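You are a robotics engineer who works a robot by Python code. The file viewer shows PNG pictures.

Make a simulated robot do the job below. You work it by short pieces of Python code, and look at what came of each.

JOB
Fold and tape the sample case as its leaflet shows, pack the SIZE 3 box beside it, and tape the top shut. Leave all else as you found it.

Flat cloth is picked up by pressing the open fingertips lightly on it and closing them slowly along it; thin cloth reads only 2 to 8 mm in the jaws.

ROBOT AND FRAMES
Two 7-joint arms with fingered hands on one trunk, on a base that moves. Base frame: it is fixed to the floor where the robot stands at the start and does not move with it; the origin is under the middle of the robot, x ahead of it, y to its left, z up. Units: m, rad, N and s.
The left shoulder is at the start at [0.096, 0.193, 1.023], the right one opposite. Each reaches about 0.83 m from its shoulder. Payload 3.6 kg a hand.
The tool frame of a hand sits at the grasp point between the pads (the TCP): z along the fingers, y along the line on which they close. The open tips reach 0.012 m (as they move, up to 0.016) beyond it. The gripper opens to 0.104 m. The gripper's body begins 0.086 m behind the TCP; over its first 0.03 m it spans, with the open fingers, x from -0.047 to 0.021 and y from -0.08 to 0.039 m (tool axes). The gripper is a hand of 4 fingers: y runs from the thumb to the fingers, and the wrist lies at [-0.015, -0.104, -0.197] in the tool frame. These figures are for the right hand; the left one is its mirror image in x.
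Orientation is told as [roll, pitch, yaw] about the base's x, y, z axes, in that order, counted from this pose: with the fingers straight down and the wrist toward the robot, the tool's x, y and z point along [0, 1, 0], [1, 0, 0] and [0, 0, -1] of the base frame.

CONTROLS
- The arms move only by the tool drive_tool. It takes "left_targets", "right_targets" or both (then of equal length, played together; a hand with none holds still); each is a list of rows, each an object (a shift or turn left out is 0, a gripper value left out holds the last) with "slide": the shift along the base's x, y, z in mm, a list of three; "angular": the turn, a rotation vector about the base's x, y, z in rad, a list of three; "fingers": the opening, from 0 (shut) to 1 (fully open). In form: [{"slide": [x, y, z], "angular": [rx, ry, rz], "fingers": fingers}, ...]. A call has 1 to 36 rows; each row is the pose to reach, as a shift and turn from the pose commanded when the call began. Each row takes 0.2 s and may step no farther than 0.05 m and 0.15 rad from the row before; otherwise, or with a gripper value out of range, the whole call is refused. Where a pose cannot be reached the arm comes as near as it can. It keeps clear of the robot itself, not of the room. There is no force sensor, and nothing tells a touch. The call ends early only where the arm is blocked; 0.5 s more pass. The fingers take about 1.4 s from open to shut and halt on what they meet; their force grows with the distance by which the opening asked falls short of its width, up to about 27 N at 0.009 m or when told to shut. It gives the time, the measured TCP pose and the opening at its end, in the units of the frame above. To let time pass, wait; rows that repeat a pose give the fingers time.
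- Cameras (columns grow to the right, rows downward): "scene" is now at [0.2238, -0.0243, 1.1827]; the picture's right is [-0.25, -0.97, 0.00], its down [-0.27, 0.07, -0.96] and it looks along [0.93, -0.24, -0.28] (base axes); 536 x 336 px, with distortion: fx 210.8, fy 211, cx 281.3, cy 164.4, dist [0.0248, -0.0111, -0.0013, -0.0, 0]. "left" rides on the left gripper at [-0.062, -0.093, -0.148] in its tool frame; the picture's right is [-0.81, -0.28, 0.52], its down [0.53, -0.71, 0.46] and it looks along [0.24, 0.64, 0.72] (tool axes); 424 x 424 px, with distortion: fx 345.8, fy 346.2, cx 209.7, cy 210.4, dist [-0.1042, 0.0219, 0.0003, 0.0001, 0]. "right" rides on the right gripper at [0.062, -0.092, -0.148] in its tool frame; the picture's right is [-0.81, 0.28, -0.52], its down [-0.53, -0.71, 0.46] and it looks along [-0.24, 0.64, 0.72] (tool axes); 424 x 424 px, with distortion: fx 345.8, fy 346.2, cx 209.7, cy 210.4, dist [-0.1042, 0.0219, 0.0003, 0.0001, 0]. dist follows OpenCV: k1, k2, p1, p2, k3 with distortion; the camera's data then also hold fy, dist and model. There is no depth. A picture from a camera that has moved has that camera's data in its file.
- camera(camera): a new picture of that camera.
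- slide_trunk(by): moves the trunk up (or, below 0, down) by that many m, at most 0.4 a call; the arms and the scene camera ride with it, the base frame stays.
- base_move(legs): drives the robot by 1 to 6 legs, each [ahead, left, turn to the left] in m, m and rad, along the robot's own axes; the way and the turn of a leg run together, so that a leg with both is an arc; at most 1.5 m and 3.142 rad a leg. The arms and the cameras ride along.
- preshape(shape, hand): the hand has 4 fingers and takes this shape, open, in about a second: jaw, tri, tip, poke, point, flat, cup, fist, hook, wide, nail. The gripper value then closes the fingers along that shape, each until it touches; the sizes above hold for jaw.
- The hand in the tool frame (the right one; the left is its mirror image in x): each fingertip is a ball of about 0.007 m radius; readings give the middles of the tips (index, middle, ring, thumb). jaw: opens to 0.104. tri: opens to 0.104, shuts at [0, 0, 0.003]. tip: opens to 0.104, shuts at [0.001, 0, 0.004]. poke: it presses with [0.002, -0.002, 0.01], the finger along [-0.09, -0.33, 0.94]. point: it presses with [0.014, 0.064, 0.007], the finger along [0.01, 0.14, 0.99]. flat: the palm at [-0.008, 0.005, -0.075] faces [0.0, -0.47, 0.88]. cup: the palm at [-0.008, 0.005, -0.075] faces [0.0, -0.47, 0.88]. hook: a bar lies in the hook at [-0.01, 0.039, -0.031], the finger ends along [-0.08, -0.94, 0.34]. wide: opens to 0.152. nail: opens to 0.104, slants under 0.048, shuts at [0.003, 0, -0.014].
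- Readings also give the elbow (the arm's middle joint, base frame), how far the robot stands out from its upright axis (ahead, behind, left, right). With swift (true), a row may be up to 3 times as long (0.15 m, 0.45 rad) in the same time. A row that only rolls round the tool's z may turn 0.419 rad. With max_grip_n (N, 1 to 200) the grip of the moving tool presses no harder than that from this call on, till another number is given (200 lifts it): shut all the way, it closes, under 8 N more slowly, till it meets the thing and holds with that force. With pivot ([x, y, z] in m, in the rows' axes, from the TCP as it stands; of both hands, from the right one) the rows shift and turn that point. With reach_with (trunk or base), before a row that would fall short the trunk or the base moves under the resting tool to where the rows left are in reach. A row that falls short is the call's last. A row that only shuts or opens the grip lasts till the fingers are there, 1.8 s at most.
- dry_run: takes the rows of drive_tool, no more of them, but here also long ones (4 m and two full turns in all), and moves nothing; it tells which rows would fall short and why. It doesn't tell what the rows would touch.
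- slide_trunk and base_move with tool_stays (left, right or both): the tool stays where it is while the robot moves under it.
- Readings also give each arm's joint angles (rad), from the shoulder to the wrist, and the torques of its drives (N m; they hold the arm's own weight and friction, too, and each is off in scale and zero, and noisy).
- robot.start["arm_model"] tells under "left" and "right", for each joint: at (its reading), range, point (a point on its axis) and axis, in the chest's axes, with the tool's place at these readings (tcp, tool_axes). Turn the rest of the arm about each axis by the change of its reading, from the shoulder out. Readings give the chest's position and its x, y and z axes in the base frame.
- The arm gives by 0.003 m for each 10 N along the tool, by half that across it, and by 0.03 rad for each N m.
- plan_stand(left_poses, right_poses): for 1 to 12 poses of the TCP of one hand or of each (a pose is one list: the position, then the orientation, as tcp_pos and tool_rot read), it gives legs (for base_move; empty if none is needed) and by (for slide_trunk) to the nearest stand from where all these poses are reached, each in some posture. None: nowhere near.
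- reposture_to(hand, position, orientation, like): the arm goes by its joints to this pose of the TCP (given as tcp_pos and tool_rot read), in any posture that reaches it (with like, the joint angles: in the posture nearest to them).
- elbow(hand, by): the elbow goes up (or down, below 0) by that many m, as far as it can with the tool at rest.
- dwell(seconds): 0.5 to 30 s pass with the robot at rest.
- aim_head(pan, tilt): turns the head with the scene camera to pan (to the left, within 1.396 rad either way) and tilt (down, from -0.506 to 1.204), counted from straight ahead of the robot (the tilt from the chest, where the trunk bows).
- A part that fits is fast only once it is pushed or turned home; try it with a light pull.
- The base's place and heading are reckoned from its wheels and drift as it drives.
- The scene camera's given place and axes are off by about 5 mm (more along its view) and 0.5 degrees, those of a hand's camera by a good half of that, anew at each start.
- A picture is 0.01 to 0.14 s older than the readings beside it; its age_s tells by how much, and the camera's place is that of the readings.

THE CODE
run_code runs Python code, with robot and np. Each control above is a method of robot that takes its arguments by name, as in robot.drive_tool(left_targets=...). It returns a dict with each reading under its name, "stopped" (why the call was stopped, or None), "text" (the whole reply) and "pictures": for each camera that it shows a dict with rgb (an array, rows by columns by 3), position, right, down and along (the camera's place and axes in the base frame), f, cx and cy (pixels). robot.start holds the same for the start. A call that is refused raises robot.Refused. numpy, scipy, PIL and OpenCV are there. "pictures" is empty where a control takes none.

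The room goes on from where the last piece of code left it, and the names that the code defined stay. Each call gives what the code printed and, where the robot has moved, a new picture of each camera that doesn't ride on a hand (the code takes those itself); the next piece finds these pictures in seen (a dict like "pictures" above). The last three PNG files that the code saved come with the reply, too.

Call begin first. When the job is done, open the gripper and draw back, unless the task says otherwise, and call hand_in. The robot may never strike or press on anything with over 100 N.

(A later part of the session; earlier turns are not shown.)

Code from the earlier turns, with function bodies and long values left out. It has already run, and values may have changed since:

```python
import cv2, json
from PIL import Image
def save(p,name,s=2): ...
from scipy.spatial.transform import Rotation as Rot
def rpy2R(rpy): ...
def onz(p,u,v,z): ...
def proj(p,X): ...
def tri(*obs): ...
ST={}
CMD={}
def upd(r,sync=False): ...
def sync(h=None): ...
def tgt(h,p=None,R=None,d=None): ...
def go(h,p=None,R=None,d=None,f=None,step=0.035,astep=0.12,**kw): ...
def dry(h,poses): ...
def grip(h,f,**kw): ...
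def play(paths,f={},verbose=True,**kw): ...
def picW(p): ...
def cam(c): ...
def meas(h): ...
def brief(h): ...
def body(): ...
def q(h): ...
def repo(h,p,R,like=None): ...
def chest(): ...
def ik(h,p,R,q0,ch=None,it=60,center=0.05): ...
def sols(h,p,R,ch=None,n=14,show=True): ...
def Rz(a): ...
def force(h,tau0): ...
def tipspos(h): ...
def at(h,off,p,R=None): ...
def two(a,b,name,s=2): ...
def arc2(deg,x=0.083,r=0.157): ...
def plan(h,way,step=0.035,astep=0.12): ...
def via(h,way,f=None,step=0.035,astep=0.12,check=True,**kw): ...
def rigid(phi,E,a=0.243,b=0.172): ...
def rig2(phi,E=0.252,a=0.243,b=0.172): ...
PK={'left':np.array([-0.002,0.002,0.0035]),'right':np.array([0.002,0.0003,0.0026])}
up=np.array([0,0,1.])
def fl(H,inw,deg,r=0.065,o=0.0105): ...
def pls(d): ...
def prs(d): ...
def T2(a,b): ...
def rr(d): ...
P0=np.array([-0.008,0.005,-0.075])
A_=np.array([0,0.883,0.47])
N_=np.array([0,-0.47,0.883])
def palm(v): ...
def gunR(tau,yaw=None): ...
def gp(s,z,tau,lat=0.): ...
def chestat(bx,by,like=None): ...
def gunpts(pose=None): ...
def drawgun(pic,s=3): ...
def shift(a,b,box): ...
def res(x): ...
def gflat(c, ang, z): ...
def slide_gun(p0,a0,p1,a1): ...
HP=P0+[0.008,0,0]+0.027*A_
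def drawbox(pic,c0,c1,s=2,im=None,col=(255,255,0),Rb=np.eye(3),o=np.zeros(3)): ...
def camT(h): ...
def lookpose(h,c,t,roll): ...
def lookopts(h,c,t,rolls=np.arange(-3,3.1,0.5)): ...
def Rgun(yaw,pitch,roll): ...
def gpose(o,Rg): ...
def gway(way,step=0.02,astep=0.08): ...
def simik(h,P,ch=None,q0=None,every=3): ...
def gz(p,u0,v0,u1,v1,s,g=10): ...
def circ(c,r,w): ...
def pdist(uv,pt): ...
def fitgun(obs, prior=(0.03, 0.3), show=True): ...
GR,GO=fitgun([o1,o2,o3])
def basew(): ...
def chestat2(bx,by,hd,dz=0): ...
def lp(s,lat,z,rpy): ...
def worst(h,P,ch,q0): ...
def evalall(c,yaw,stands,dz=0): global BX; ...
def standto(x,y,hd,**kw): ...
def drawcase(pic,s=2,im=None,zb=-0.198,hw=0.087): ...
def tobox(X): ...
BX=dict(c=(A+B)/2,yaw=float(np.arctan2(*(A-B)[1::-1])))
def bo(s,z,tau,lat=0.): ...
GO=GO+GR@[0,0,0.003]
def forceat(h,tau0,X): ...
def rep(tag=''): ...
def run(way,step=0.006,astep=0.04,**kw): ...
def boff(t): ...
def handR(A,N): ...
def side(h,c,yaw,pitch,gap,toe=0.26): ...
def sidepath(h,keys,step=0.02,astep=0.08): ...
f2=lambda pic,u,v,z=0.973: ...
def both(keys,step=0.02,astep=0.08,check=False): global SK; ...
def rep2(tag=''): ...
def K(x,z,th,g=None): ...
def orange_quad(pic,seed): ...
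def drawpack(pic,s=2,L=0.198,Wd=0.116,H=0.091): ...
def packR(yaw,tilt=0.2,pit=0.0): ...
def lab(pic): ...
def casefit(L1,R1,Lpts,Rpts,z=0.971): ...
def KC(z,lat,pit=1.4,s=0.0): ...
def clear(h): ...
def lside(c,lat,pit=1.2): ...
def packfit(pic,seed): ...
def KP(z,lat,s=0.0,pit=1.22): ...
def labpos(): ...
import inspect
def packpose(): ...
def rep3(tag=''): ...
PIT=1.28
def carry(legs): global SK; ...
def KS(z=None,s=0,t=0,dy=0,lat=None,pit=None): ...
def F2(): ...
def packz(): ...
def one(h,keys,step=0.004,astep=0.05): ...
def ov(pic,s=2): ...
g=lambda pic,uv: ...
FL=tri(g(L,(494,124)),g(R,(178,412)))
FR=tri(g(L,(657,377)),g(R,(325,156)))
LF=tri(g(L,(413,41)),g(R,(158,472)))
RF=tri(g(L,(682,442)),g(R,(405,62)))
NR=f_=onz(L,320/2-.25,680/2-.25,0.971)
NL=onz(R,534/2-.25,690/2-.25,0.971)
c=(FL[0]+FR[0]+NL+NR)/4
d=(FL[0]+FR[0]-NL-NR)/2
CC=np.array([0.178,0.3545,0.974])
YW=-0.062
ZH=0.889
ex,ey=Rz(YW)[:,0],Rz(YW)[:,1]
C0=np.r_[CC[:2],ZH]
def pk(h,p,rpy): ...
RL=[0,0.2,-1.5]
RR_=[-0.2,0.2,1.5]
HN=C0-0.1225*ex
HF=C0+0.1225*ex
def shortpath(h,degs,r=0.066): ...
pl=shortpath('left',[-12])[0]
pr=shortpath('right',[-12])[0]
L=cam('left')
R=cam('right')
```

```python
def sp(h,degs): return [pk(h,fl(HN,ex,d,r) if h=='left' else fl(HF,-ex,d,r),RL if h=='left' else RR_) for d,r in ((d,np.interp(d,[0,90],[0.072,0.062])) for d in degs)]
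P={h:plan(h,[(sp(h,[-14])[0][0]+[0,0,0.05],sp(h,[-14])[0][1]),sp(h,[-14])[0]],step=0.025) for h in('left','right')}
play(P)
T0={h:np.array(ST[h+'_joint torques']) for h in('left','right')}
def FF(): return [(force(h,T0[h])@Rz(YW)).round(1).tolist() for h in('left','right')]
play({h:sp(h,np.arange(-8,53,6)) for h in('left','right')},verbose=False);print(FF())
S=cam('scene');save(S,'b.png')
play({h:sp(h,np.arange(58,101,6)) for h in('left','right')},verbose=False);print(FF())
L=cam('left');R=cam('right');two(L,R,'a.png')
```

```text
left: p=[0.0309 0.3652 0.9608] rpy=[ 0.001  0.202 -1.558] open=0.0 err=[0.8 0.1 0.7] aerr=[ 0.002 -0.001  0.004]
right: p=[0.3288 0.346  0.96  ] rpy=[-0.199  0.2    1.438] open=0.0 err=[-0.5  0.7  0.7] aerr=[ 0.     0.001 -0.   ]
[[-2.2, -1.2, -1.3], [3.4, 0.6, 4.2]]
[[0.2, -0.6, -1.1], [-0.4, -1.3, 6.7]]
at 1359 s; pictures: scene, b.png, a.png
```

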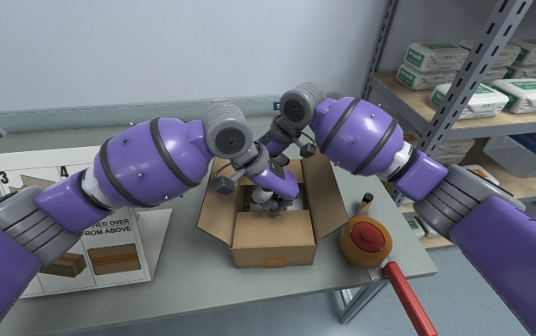

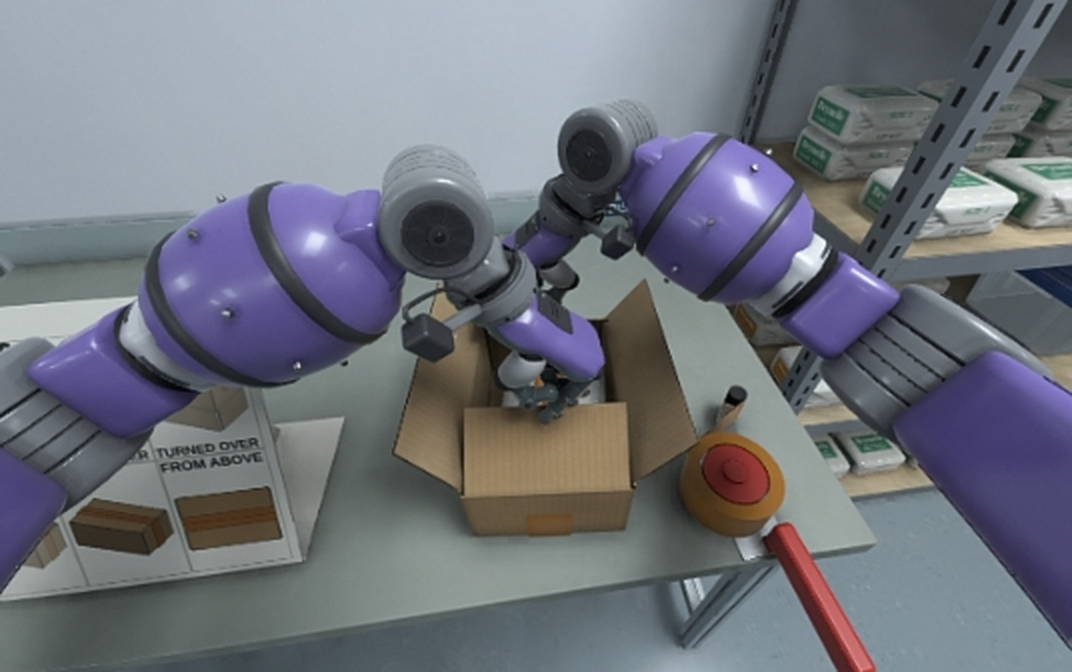

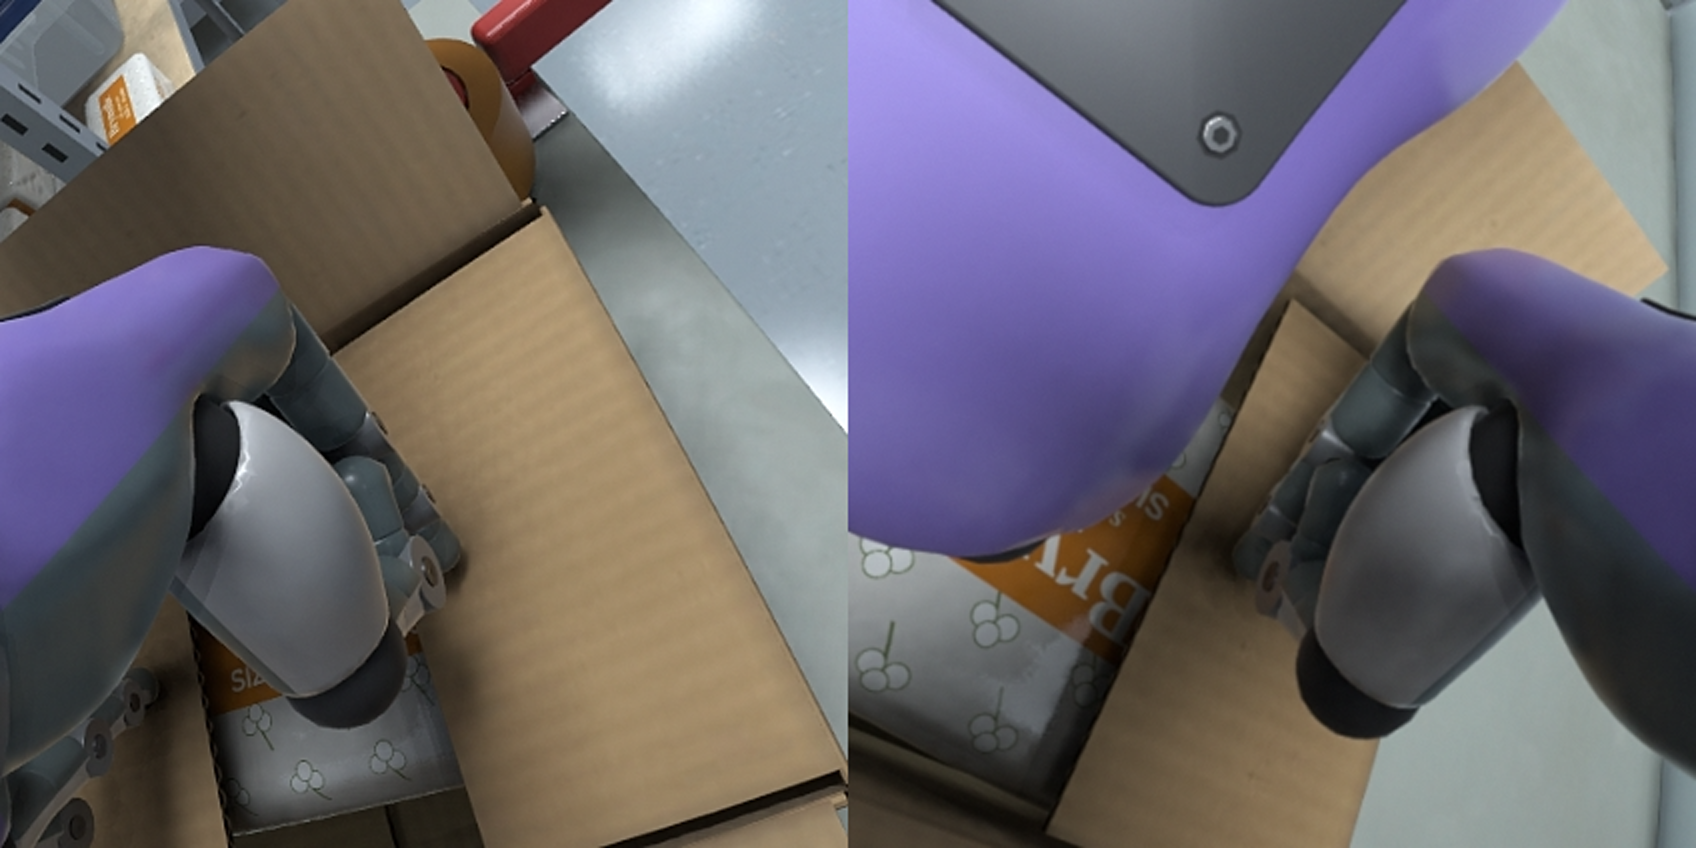

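```python
f0=np.array(FF())
for d in (103,106,108):
    play({h:sp(h,[d]) for h in('left','right')},verbose=False);f=np.array(FF());print(d,f.tolist())
    if (f[:,2]-f0[:,2]).max()>4: break
upd(robot.dwell(seconds=3))
play({h:sp(h,np.arange(100,39,-10))+[(sp(h,[40])[0][0]+[0,0,dz],sp(h,[40])[0][1]) for dz in(0.025,0.05,0.075)] for h in('left','right')},verbose=False)
L=cam('left');R=cam('right');S=cam('scene')
def ovs(pic,degs=(45,60,75,90),s=2):
    im=cv2.resize(pic['rgb'],None,fx=s,fy=s,interpolation=cv2.INTER_CUBIC)
    for H,inw in((HN,ex),(HF,-ex)):
        for d,col in zip(degs,[(255,0,0),(255,255,0),(0,255,0),(0,255,255)]):
            E=fl(H,inw,d,0.085,0);X=np.array([H+0.08*ey,E+0.08*ey,E,E-0.08*ey,H-0.08*ey]);uv=(proj(pic,X)+.5)*s-.5
            cv2.polylines(im,[np.round(uv*16).astype(np.int32)],False,col,1,cv2.LINE_AA,4)
    return im
Image.fromarray(np.hstack([ovs(L),ovs(R)])).save('a.png')
```

```text
103 [[0.3, -1.5, -1.1], [-0.7, -1.6, 6.0]]
106 [[1.3, -1.9, -1.2], [-1.4, -1.4, 5.9]]
108 [[1.1, -2.1, -1.4], [-1.8, -1.3, 7.5]]
at 1367 s; pictures: scene, a.png
```

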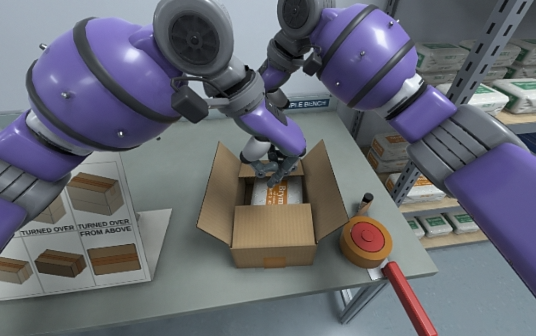

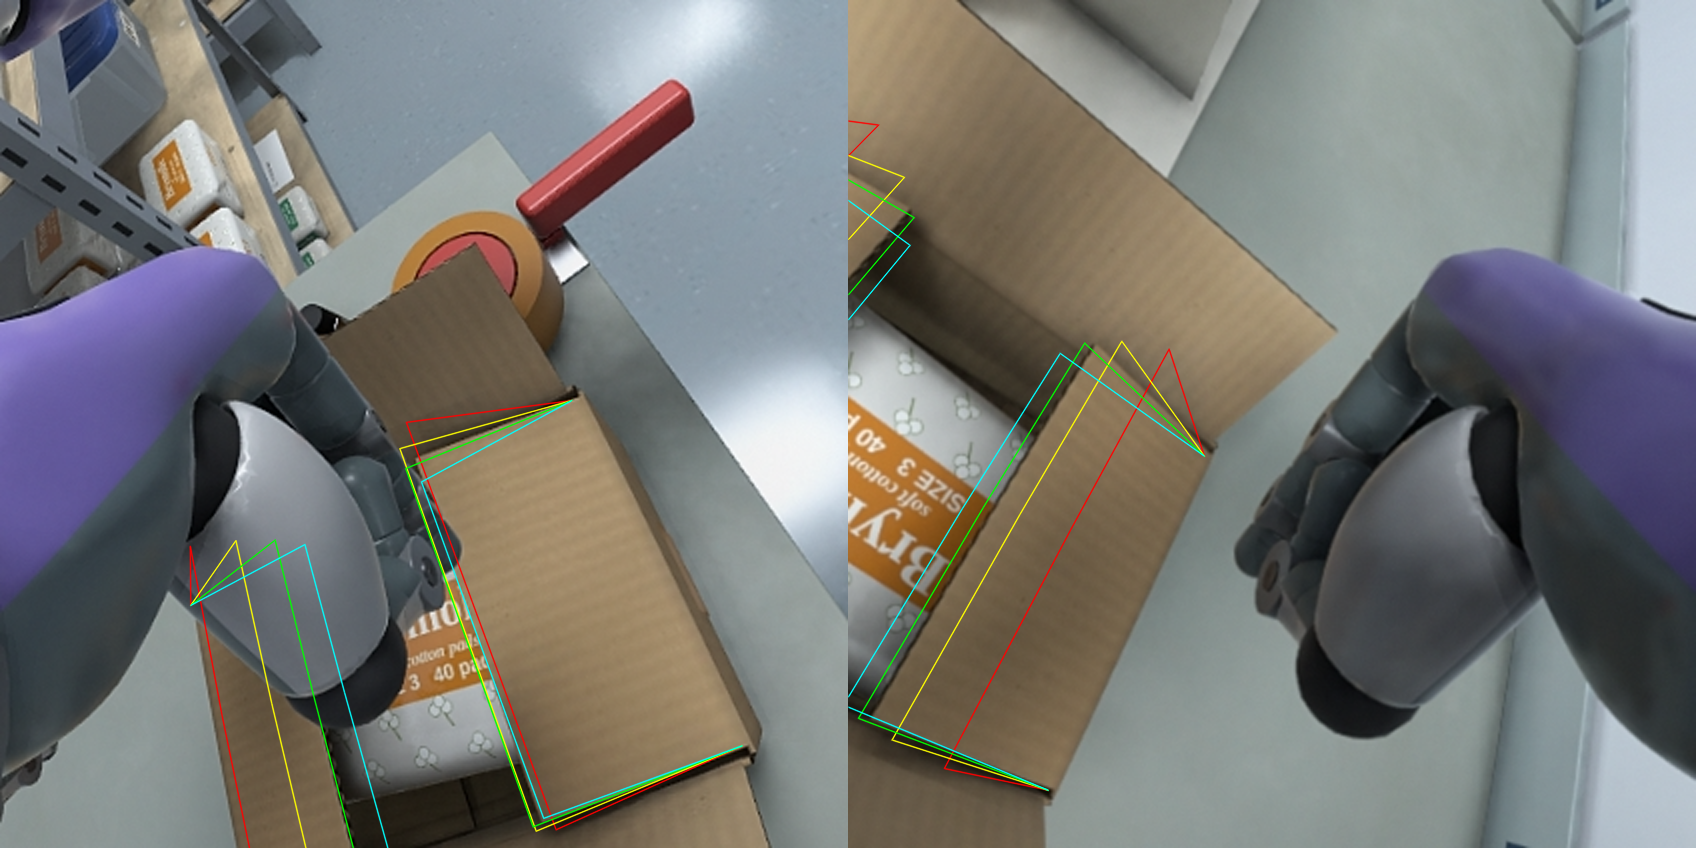

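```python
def Rx(a): return Rot.from_rotvec([a,0,0]).as_matrix()
RLL=Rz(YW)@Rx(-0.6)@rpy2R([0,0,-0.7]);RH=Rz(YW)@Rx(0.22)@rpy2R([0,0,0.0])
HLft=C0+0.083*ey+0.002*up;HRgt=C0-0.083*ey+0.002*up
def ll(degs,s=0.0,R=None): return [at('left',PK['left'],fl(HLft,-ey,d,np.interp(d,[-35,30,90],[0.074,0.066,0.058]))+s*ex,RLL if R is None else R) for d in degs]
P=ll([-45,-20,0,30,60,90]);print([(o[0].round(2).tolist(),round(worst('left',P,chest(),o[0]),2)) for o in sols('left',*P[0],n=8,show=False)[:3]])
P=[(C0-0.028*ey+[0,0,z],RH) for z in(0.12,0.0)];print([(o[0].round(2).tolist(),round(worst('right',P,chest(),o[0]),2)) for o in sols('right',*P[0],n=8,show=False)[:3]])
p=ll([-48])[0]
print(via('left',[(CMD['left'][0]+[0,0.03,0.03],CMD['left'][1]),(p[0]+[0,0.02,0.13],p[1])]));body()
go('right',d=[-0.03,0,0.03]);upd(robot.preshape(shape='jaw',hand='right'));sync('right')
print(via('right',[(C0-0.028*ey+[0,0,0.15],RH)]));print(np.round(ST['right_joint angles'],2),np.round(ST['left_joint angles'],2))
print(((tipspos('right')-C0)@Rz(YW)).round(3))
L=cam('left');R=cam('right');Image.fromarray(np.hstack([ovs(L),ovs(R)])).save('a.png')
```

```text
[([0.77, 0.63, -0.06, 1.92, 1.45, -1.21, -0.19], 0.49), ([1.58, 1.24, -1.36, 1.92, 2.16, -0.43, -0.43], 0.49), ([2.44, -0.27, 2.44, 1.92, 2.02, 1.72, 0.97], -0.58)]
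[([1.95, 0.68, -1.34, 2.15, -2.18, 1.48, -1.63], 0.36), ([1.9, 0.67, -1.29, 2.15, 0.95, -1.51, 1.49], 0.36), ([-0.67, 2.49, 1.22, 2.15, 1.1, -1.1, 1.74], 0.03)]
left: p=[0.1895 0.5249 1.0635] rpy=[-0.48  -0.369 -0.668] open=0.0 err=[ 2.5  1.3 -0.5] aerr=[0.004 0.001 0.002]
True
base [-0.3128  0.3875] -0.063 chest [-0.2617  0.3842  1.1786] bow 0.49 travel [-0.402, 0.135] elbows [-0.1025  0.8436  1.0826] [0.0427 0.1141 1.1142]
right: p=[0.2382 0.3497 1.0538] rpy=[-0.201  0.2    1.435] open=0.0 err=[ 1.8  0.5 -1.6] aerr=[-0.    -0.001 -0.003]
right: p=[0.1746 0.3267 1.0422] rpy=[ 0.225  0.001 -0.063] open=0.0973 err=[-1.6  0.1  3.2] aerr=[ 0.005  0.001 -0.001]
True
[ 1.66  0.52 -0.89  2.14  0.86 -1.81  1.3 ] [ 1.23  1.14 -0.49  1.95  1.87 -0.94 -0.01]
[[ 0.052 -0.022  0.151]
 [ 0.057 -0.038  0.148]
 [ 0.059 -0.056  0.146]
 [-0.061 -0.027  0.151]]
at 1377 s; pictures: scene, a.png
```

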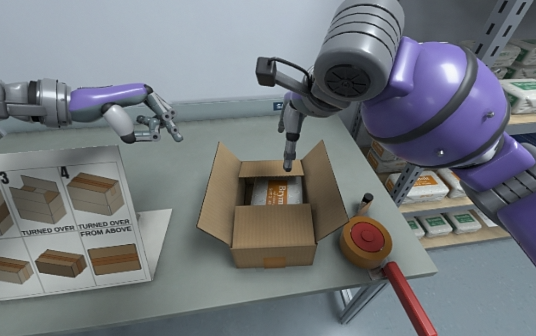

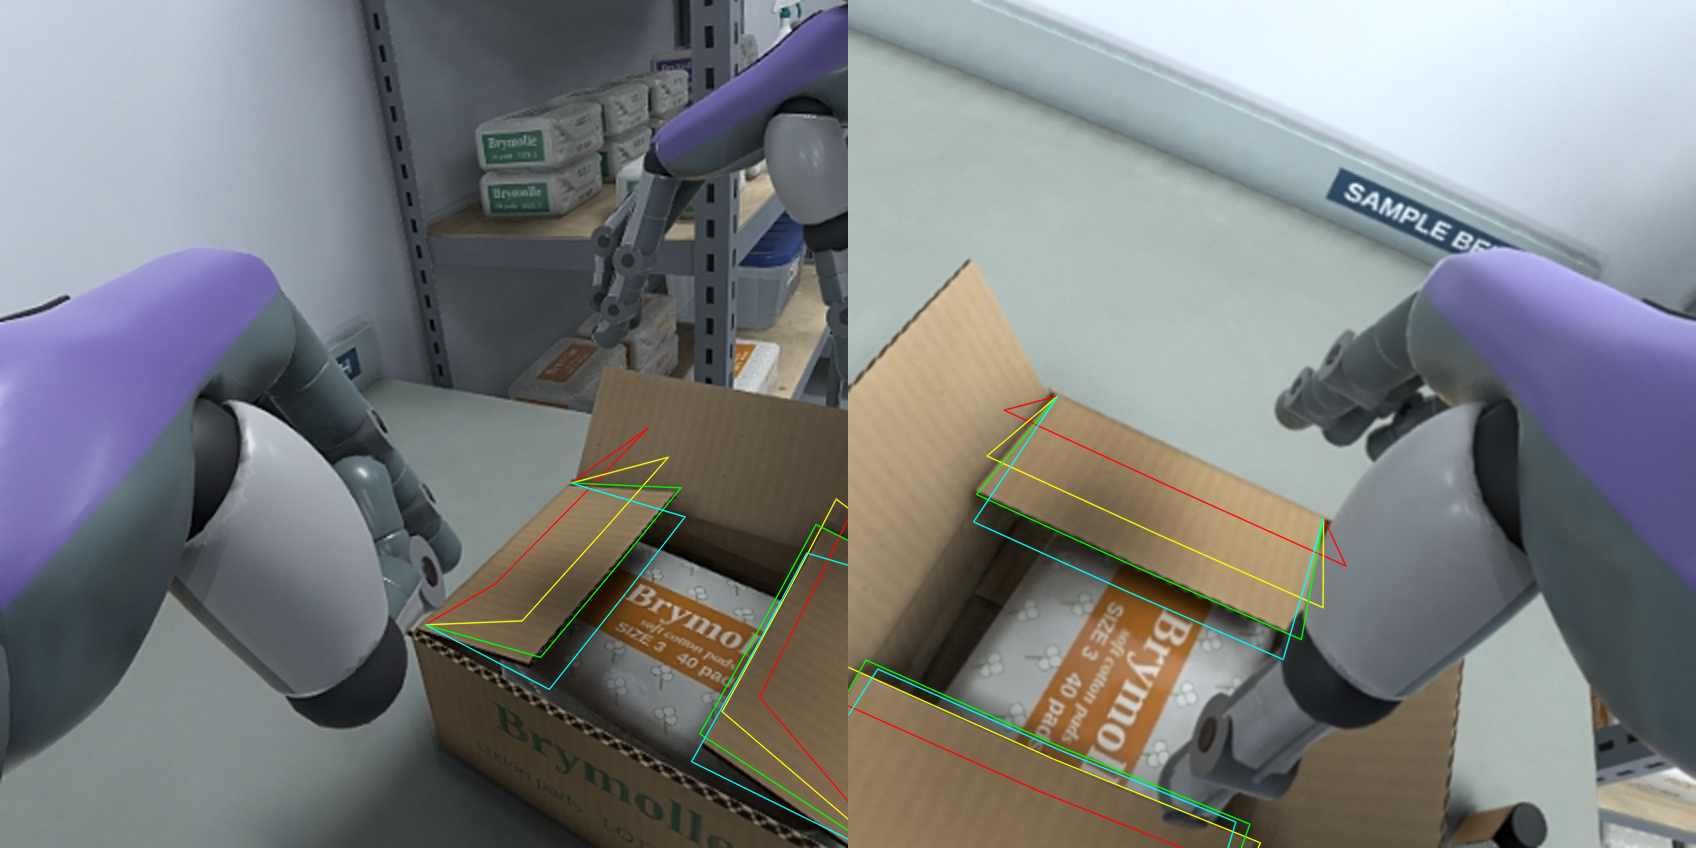

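```python
S=picW(seen['scene'])
LEAF=np.array([[0.05+0.15*t,y,0.78+0.27*t] for t in np.linspace(0,1,16) for y in np.linspace(0.63,1.03,21)])
uv=proj(S,np.array([[0.20,0.63,1.05],[0.05,0.63,0.78]]));print(uv.round())
def leafclear(h,p,R,q0=None):
    qq,e,mg,pts=ik(h,p,R,np.array(ST[h+'_joint angles']) if q0 is None else q0)
    X=np.linspace(pts[3],pts[5],15);Y=np.linspace(pts[5],p+R@[0,0,-0.06],10)
    return [round(float(np.linalg.norm(Z[:,None]-LEAF[None],axis=2).min()),3) for Z in(X,Y)],pts[5].round(2),round(mg,2),round(e,3)
for lean,yaw,s in((-0.6,-0.7,0),(-0.5,-0.4,0),(-0.5,-0.4,-0.03),(-0.45,-0.5,-0.03),(-0.5,-0.2,0.03)):
    Rr=Rz(YW)@Rx(lean)@rpy2R([0,0,yaw]);p=ll([-46],s,Rr)[0];e_=ll([55],s,Rr)[0]
    camL=e_[0]+Rr@[-0.062,-0.093,-0.148];camR=C0-0.028*ey+RH@[0.062,-0.092,-0.148]
    print(lean,yaw,s,leafclear('left',*p),'cam dist',np.linalg.norm(camL-camR).round(3))
```

```text
[[119. 146.]
 [153. 287.]]
-0.6 -0.7 0 ([0.067, 0.03], array([0.13, 0.68, 1.05]), 0.6, 0.0) cam dist 0.137
-0.5 -0.4 0 ([0.1, 0.058], array([0.1 , 0.65, 1.08]), 0.44, 0.0) cam dist 0.101
-0.5 -0.4 -0.03 ([0.126, 0.075], array([0.07, 0.65, 1.08]), 0.33, 0.0) cam dist 0.11
-0.45 -0.5 -0.03 ([0.122, 0.075], array([0.08, 0.65, 1.09]), 0.35, 0.0) cam dist 0.113
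-0.5 -0.2 0.03 ([0.087, 0.053], array([0.12, 0.63, 1.09]), 0.49, 0.0) cam dist 0.087
at 1377 s; pictures: none, as the robot has not moved
```

```python
RLL=Rz(YW)@Rx(-0.45)@rpy2R([0,0,-0.35]);SL=-0.045
p=ll([-47],SL)[0];print(leafclear('left',*p),leafclear('left',*ll([60],SL)[0]))
go('right',C0-0.028*ey+[0,0,0.05],step=0.025)
T0={h:np.array(ST[h+'_joint torques']) for h in('left','right')}
for z in (0.02,0.005,-0.002,-0.007,-0.011):
    play({'right':plan('right',[(C0-0.028*ey+[0,0,z],RH)],step=0.008)},verbose=False);f=force('right',T0['right']);print(z,f.round(1),((tipspos('right')-C0)[:,2]*1000).round(1))
    if f[2]>8: break
print(via('left',[(p[0]+[0,0.0,0.11],p[1]),(p[0]+[0,0.006,0.04],p[1]),p],step=0.02));print(leafclear('left',*CMD['left']))
T0['left']=np.array(ST['left_joint torques'])
L=cam('left');R=cam('right');two(L,R,'a.png')
```

```text
([0.146, 0.088], array([0.06, 0.64, 1.09]), 0.24, 0.0) ([0.169, 0.173], array([0.05, 0.53, 1.09]), 0.2, 0.0)
right: p=[0.1737 0.327  0.9408] rpy=[ 0.223  0.001 -0.061] open=0.0973 err=[-2.6  0.4  1.8] aerr=[0.003 0.001 0.001]
0.02 [ 2.4  1.  -0.9] [20.1 17.3 15.8 20.7]
0.005 [2.  0.9 1.9] [5.6 1.5 1.3 5.8]
-0.002 [0.9 1.3 1.8] [-0.  -3.  -4.3  1. ]
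-0.007 [1.1 0.6 4.8] [-3.9 -8.2 -8.1 -3. ]
-0.011 [ 0.2 -0.1 11.9] [-4.2 -8.4 -8.3 -4.2]
left: p=[0.1417 0.5048 0.9365] rpy=[-0.424 -0.148 -0.381] open=0.0 err=[ 0.7 -0.4  0.7] aerr=[ 0.002  0.001 -0.001]
True
([0.146, 0.088], array([0.06, 0.64, 1.09]), 0.25, 0.0)
at 1390 s; pictures: scene, a.png
```

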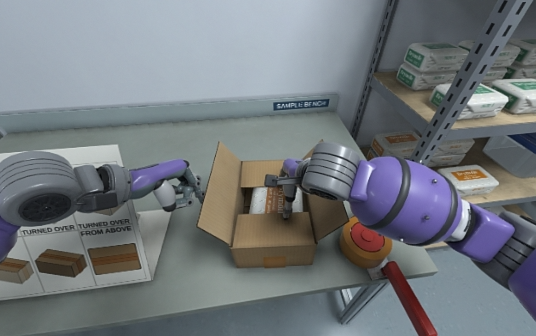

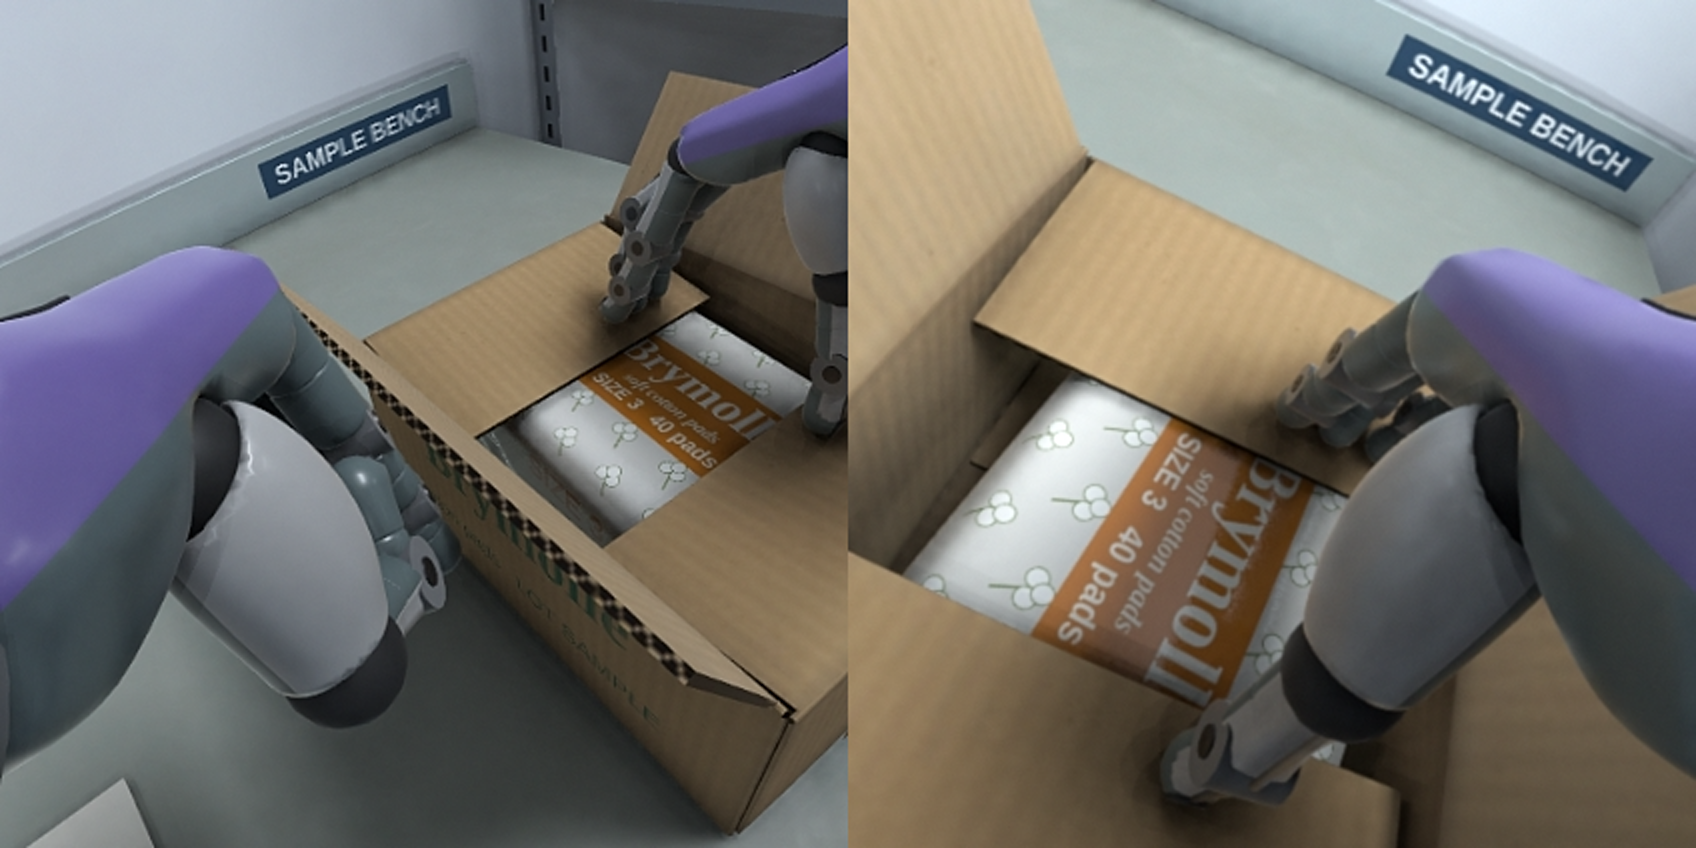

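```python
for ds in (np.arange(-41,0,6),np.arange(1,32,6),np.arange(37,62,6)):
    ok=play({'left':ll(ds,SL)},verbose=False);print(ds[-1],ok,FF())
    if not ok: break
L=cam('left');R=cam('right');two(L,R,'a.png')
```

```text
-5 True [[-2.5, 6.3, 1.6], [-0.6, -0.7, 11.4]]
31 True [[-3.3, 8.7, 4.2], [0.6, -0.9, 10.9]]
61 True [[-4.2, 10.2, 6.9], [0.9, -1.6, 10.2]]
at 1399 s; pictures: scene, a.png
```

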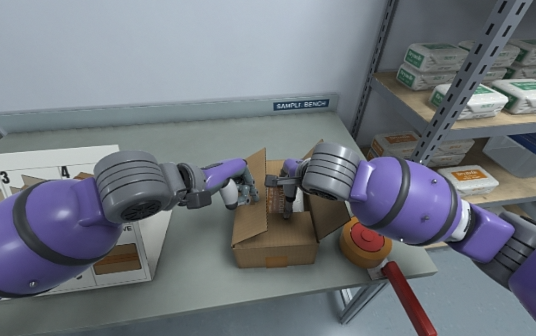

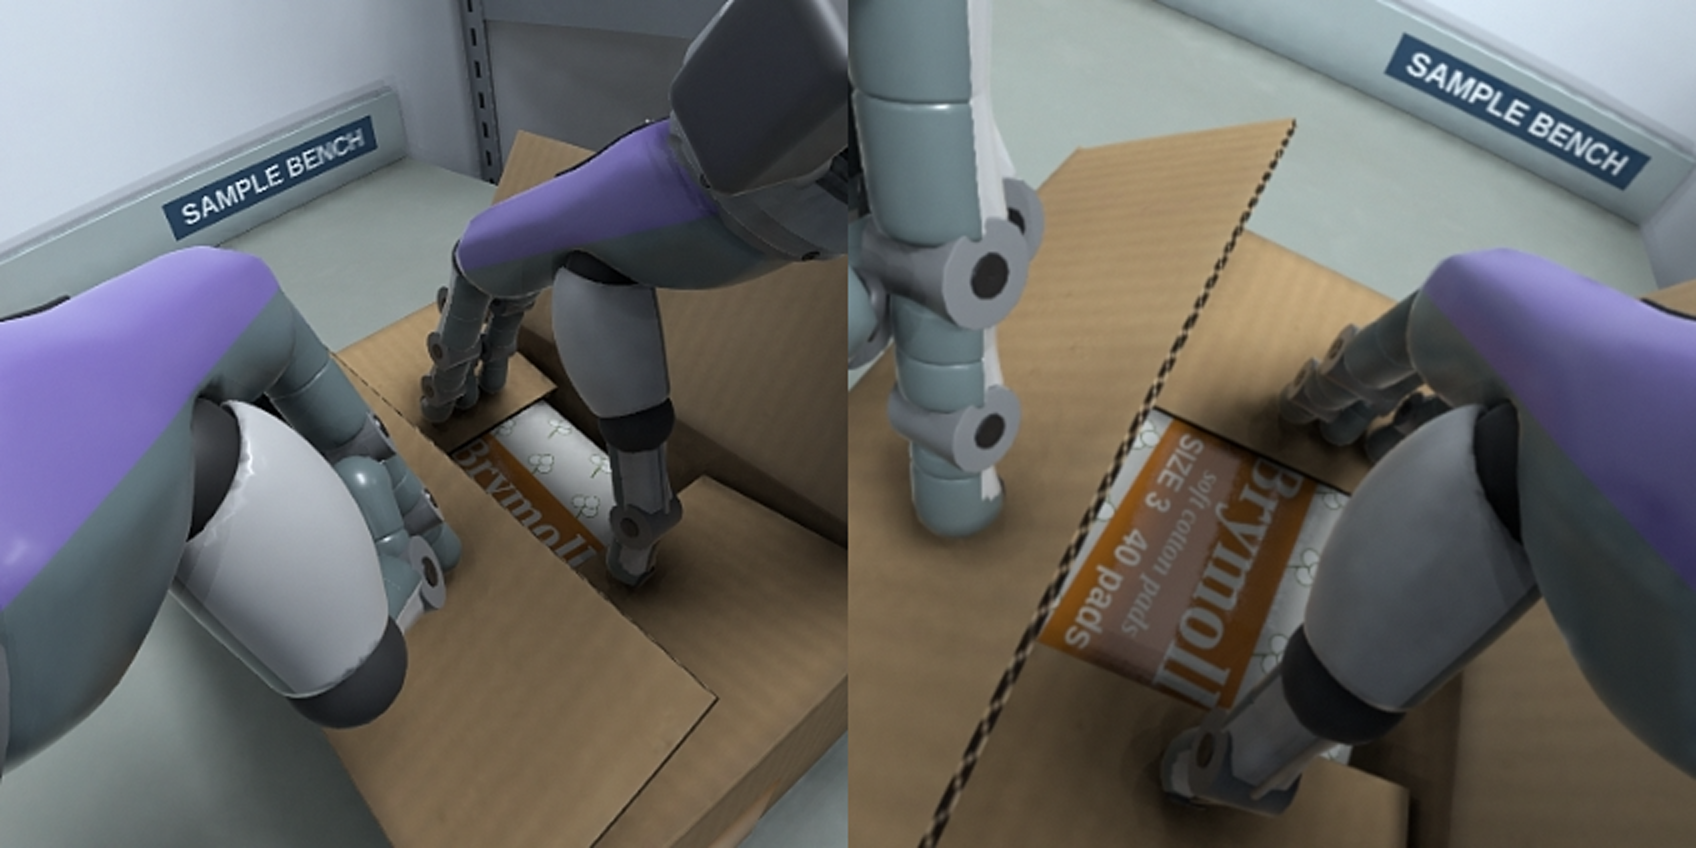

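```python
play({'right':plan('right',[(C0-0.030*ey+[0,0,0.025],RH)],step=0.008)+[]},verbose=False)
via('right',[(C0-0.045*ey+[0,0,0.11],RH),(C0-0.13*ey+0.02*ex+[0,0,0.15],RH)],step=0.03)
play({'left':ll([67,73,79,84],SL)},verbose=False);f0=force('left',T0['left']);print(f0.round(1))
for d in (88,91,94,97):
    play({'left':ll([d],SL)},verbose=False);f=force('left',T0['left']);p_,R_=meas('left');print(d,f.round(1),(((p_+R_@PK['left'])-C0)@Rz(YW)*1000).round(1))
    if f[2]-f0[2]>7: break
DL=d
upd(robot.preshape(shape='poke',hand='right'));sync('right')
RLR=Rz(YW)@Rx(0.5)@rpy2R([0,0,0.3]);SR=0.035
def rl(degs,s=0.0): return [at('right',PK['right'],fl(HRgt,ey,d,np.interp(d,[-35,30,90],[0.074,0.066,0.058]))+s*ex,RLR) for d in degs]
p=rl([-49],SR)[0]
print(via('right',[(p[0]+[0,0.0,0.11],p[1]),(p[0]+[0,-0.006,0.04],p[1]),p],step=0.02))
T0['right']=np.array(ST['right_joint torques'])
L=cam('left');R=cam('right');two(L,R,'a.png')
```

```text
right: p=[0.1852 0.2224 1.0416] rpy=[ 0.222  0.003 -0.061] open=0.1007 err=[-4.7 -1.1  2.6] aerr=[0.002 0.003 0.001]
[-1.6  4.4  7.4]
88 [-2.5  3.8  7.8] [-44.5  24.2  17. ]
91 [-2.1  2.7  7.8] [-45.   24.6  14.6]
94 [-1.2  3.   6.1] [-44.   23.3  11.4]
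97 [-2.6  4.4  8. ] [-45.7  23.1   7.7]
right: p=[0.2067 0.2049 0.932 ] rpy=[ 0.48  -0.139  0.198] open=0.0001 err=[ 2.7  1.  -0.9] aerr=[-0.002  0.003 -0.005]
True
at 1412 s; pictures: scene, a.png
```

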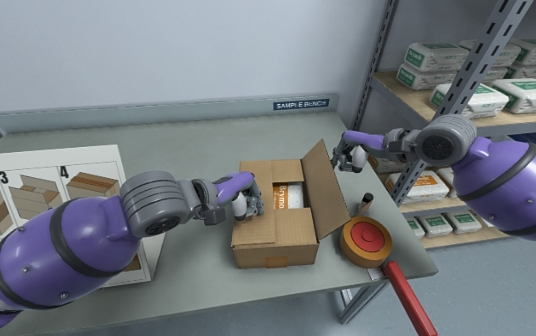

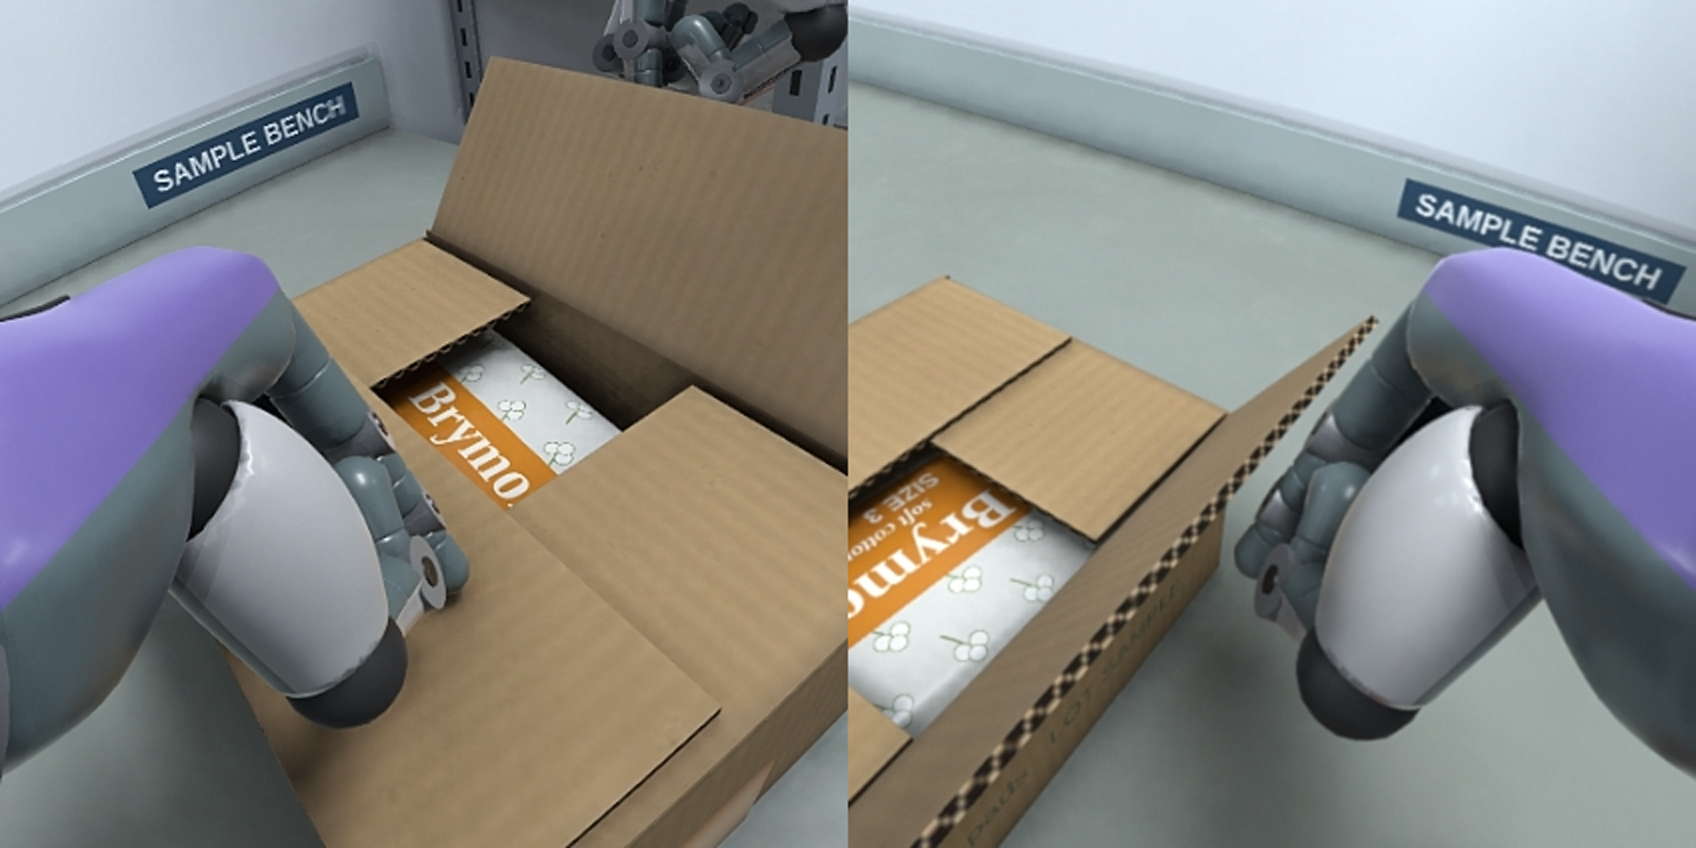

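```python
f0=force('left',T0['left'])
for d in (99,101,103):
    play({'left':ll([d],SL)},verbose=False);f=force('left',T0['left']);p_,R_=meas('left');print(d,f.round(1),(((p_+R_@PK['left'])-C0)@Rz(YW)*1000).round(1))
    if f[2]-f0[2]>5: break
DL=d
for ds in (np.arange(-43,0,6),np.arange(1,32,6),np.arange(37,62,6),[67,73,79,85,90]):
    ok=play({'right':rl(ds,SR)},verbose=False);print(ds[-1],ok,FF())
    if not ok: break
L=cam('left');R=cam('right');two(L,R,'a.png')
```

```text
99 [-0.7  4.2  6.7] [-44.3  24.1   4.5]
101 [-0.9  2.7  9.7] [-44.8  24.2   4.2]
103 [-0.6  3.  14.4] [-44.2  24.1   4.2]
-1 True [[0.4, 1.9, 12.9], [-0.9, -4.7, -0.4]]
31 True [[0.9, 1.1, 12.3], [-0.7, -7.4, 3.9]]
61 True [[-1.0, 3.1, 13.8], [-1.1, -8.0, 6.2]]
90 True [[0.1, 1.2, 13.6], [-1.8, -4.3, 7.7]]
at 1421 s; pictures: scene, a.png
```

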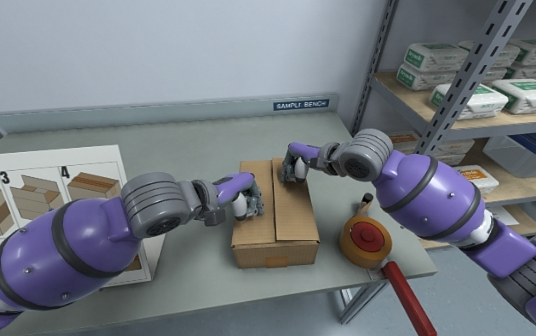

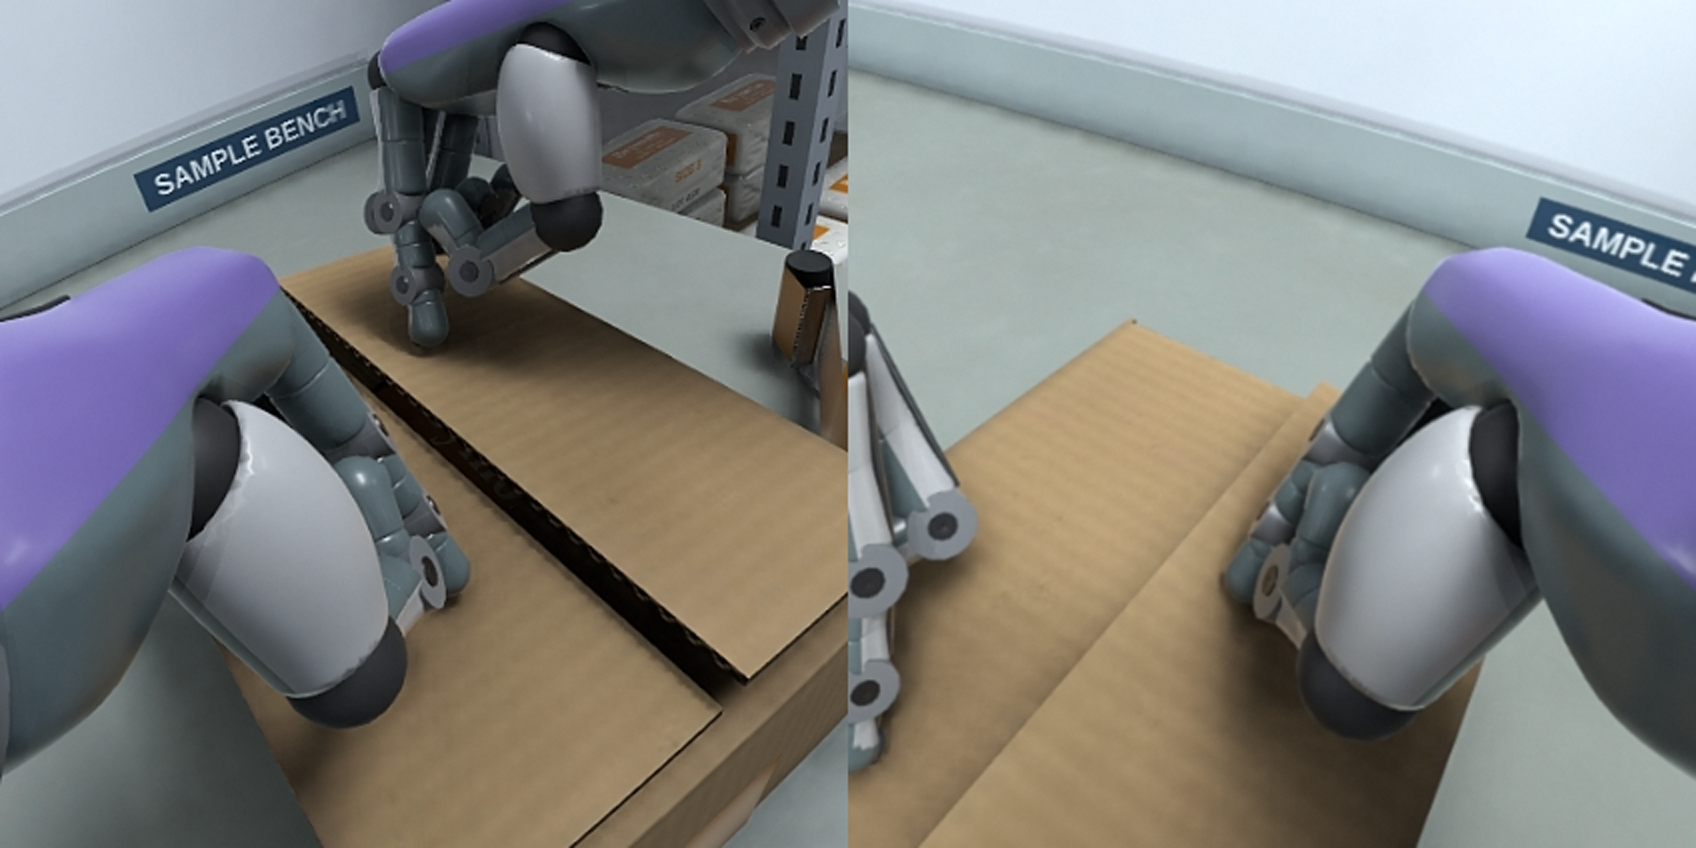

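```python
f0=force('right',T0['right'])
for d in (94,97,100,102,104):
    play({'right':rl([d],SR)},verbose=False);f=force('right',T0['right']);p_,R_=meas('right');print(d,f.round(1),(((p_+R_@PK['right'])-C0)@Rz(YW)*1000).round(1))
    if f[2]-f0[2]>5: break
DR=d
upd(robot.dwell(seconds=6))
L=cam('left');R=cam('right');two(L,R,'a.png')
print(GR,GO,P0,A_,N_,HP,BX)
```

```text
94 [-2.9 -4.1  6.2] [ 37.5 -21.9  12.9]
97 [-3.2 -3.   5.9] [ 37.  -22.8   9. ]
100 [-3.  -4.6  7.2] [ 37.9 -21.5   5.2]
102 [-2.8 -4.4 11.5] [ 38.1 -21.5   5.2]
104 [-0.3 -3.6 14. ] [ 38.  -23.6   7. ]
[[-0.9584  0.245  -0.1465]
 [ 0.2477  0.4586 -0.8534]
 [-0.1419 -0.8542 -0.5002]] [-0.2345  0.0304 -0.0776] [-0.008  0.005 -0.075] [0.    0.883 0.47 ] [ 0.    -0.47   0.883] [ 0.      0.0288 -0.0623] {'c': array([0.2116, 0.335 , 0.9745]), 'yaw': -0.11002564815980417}
at 1430 s; pictures: scene, a.png
```

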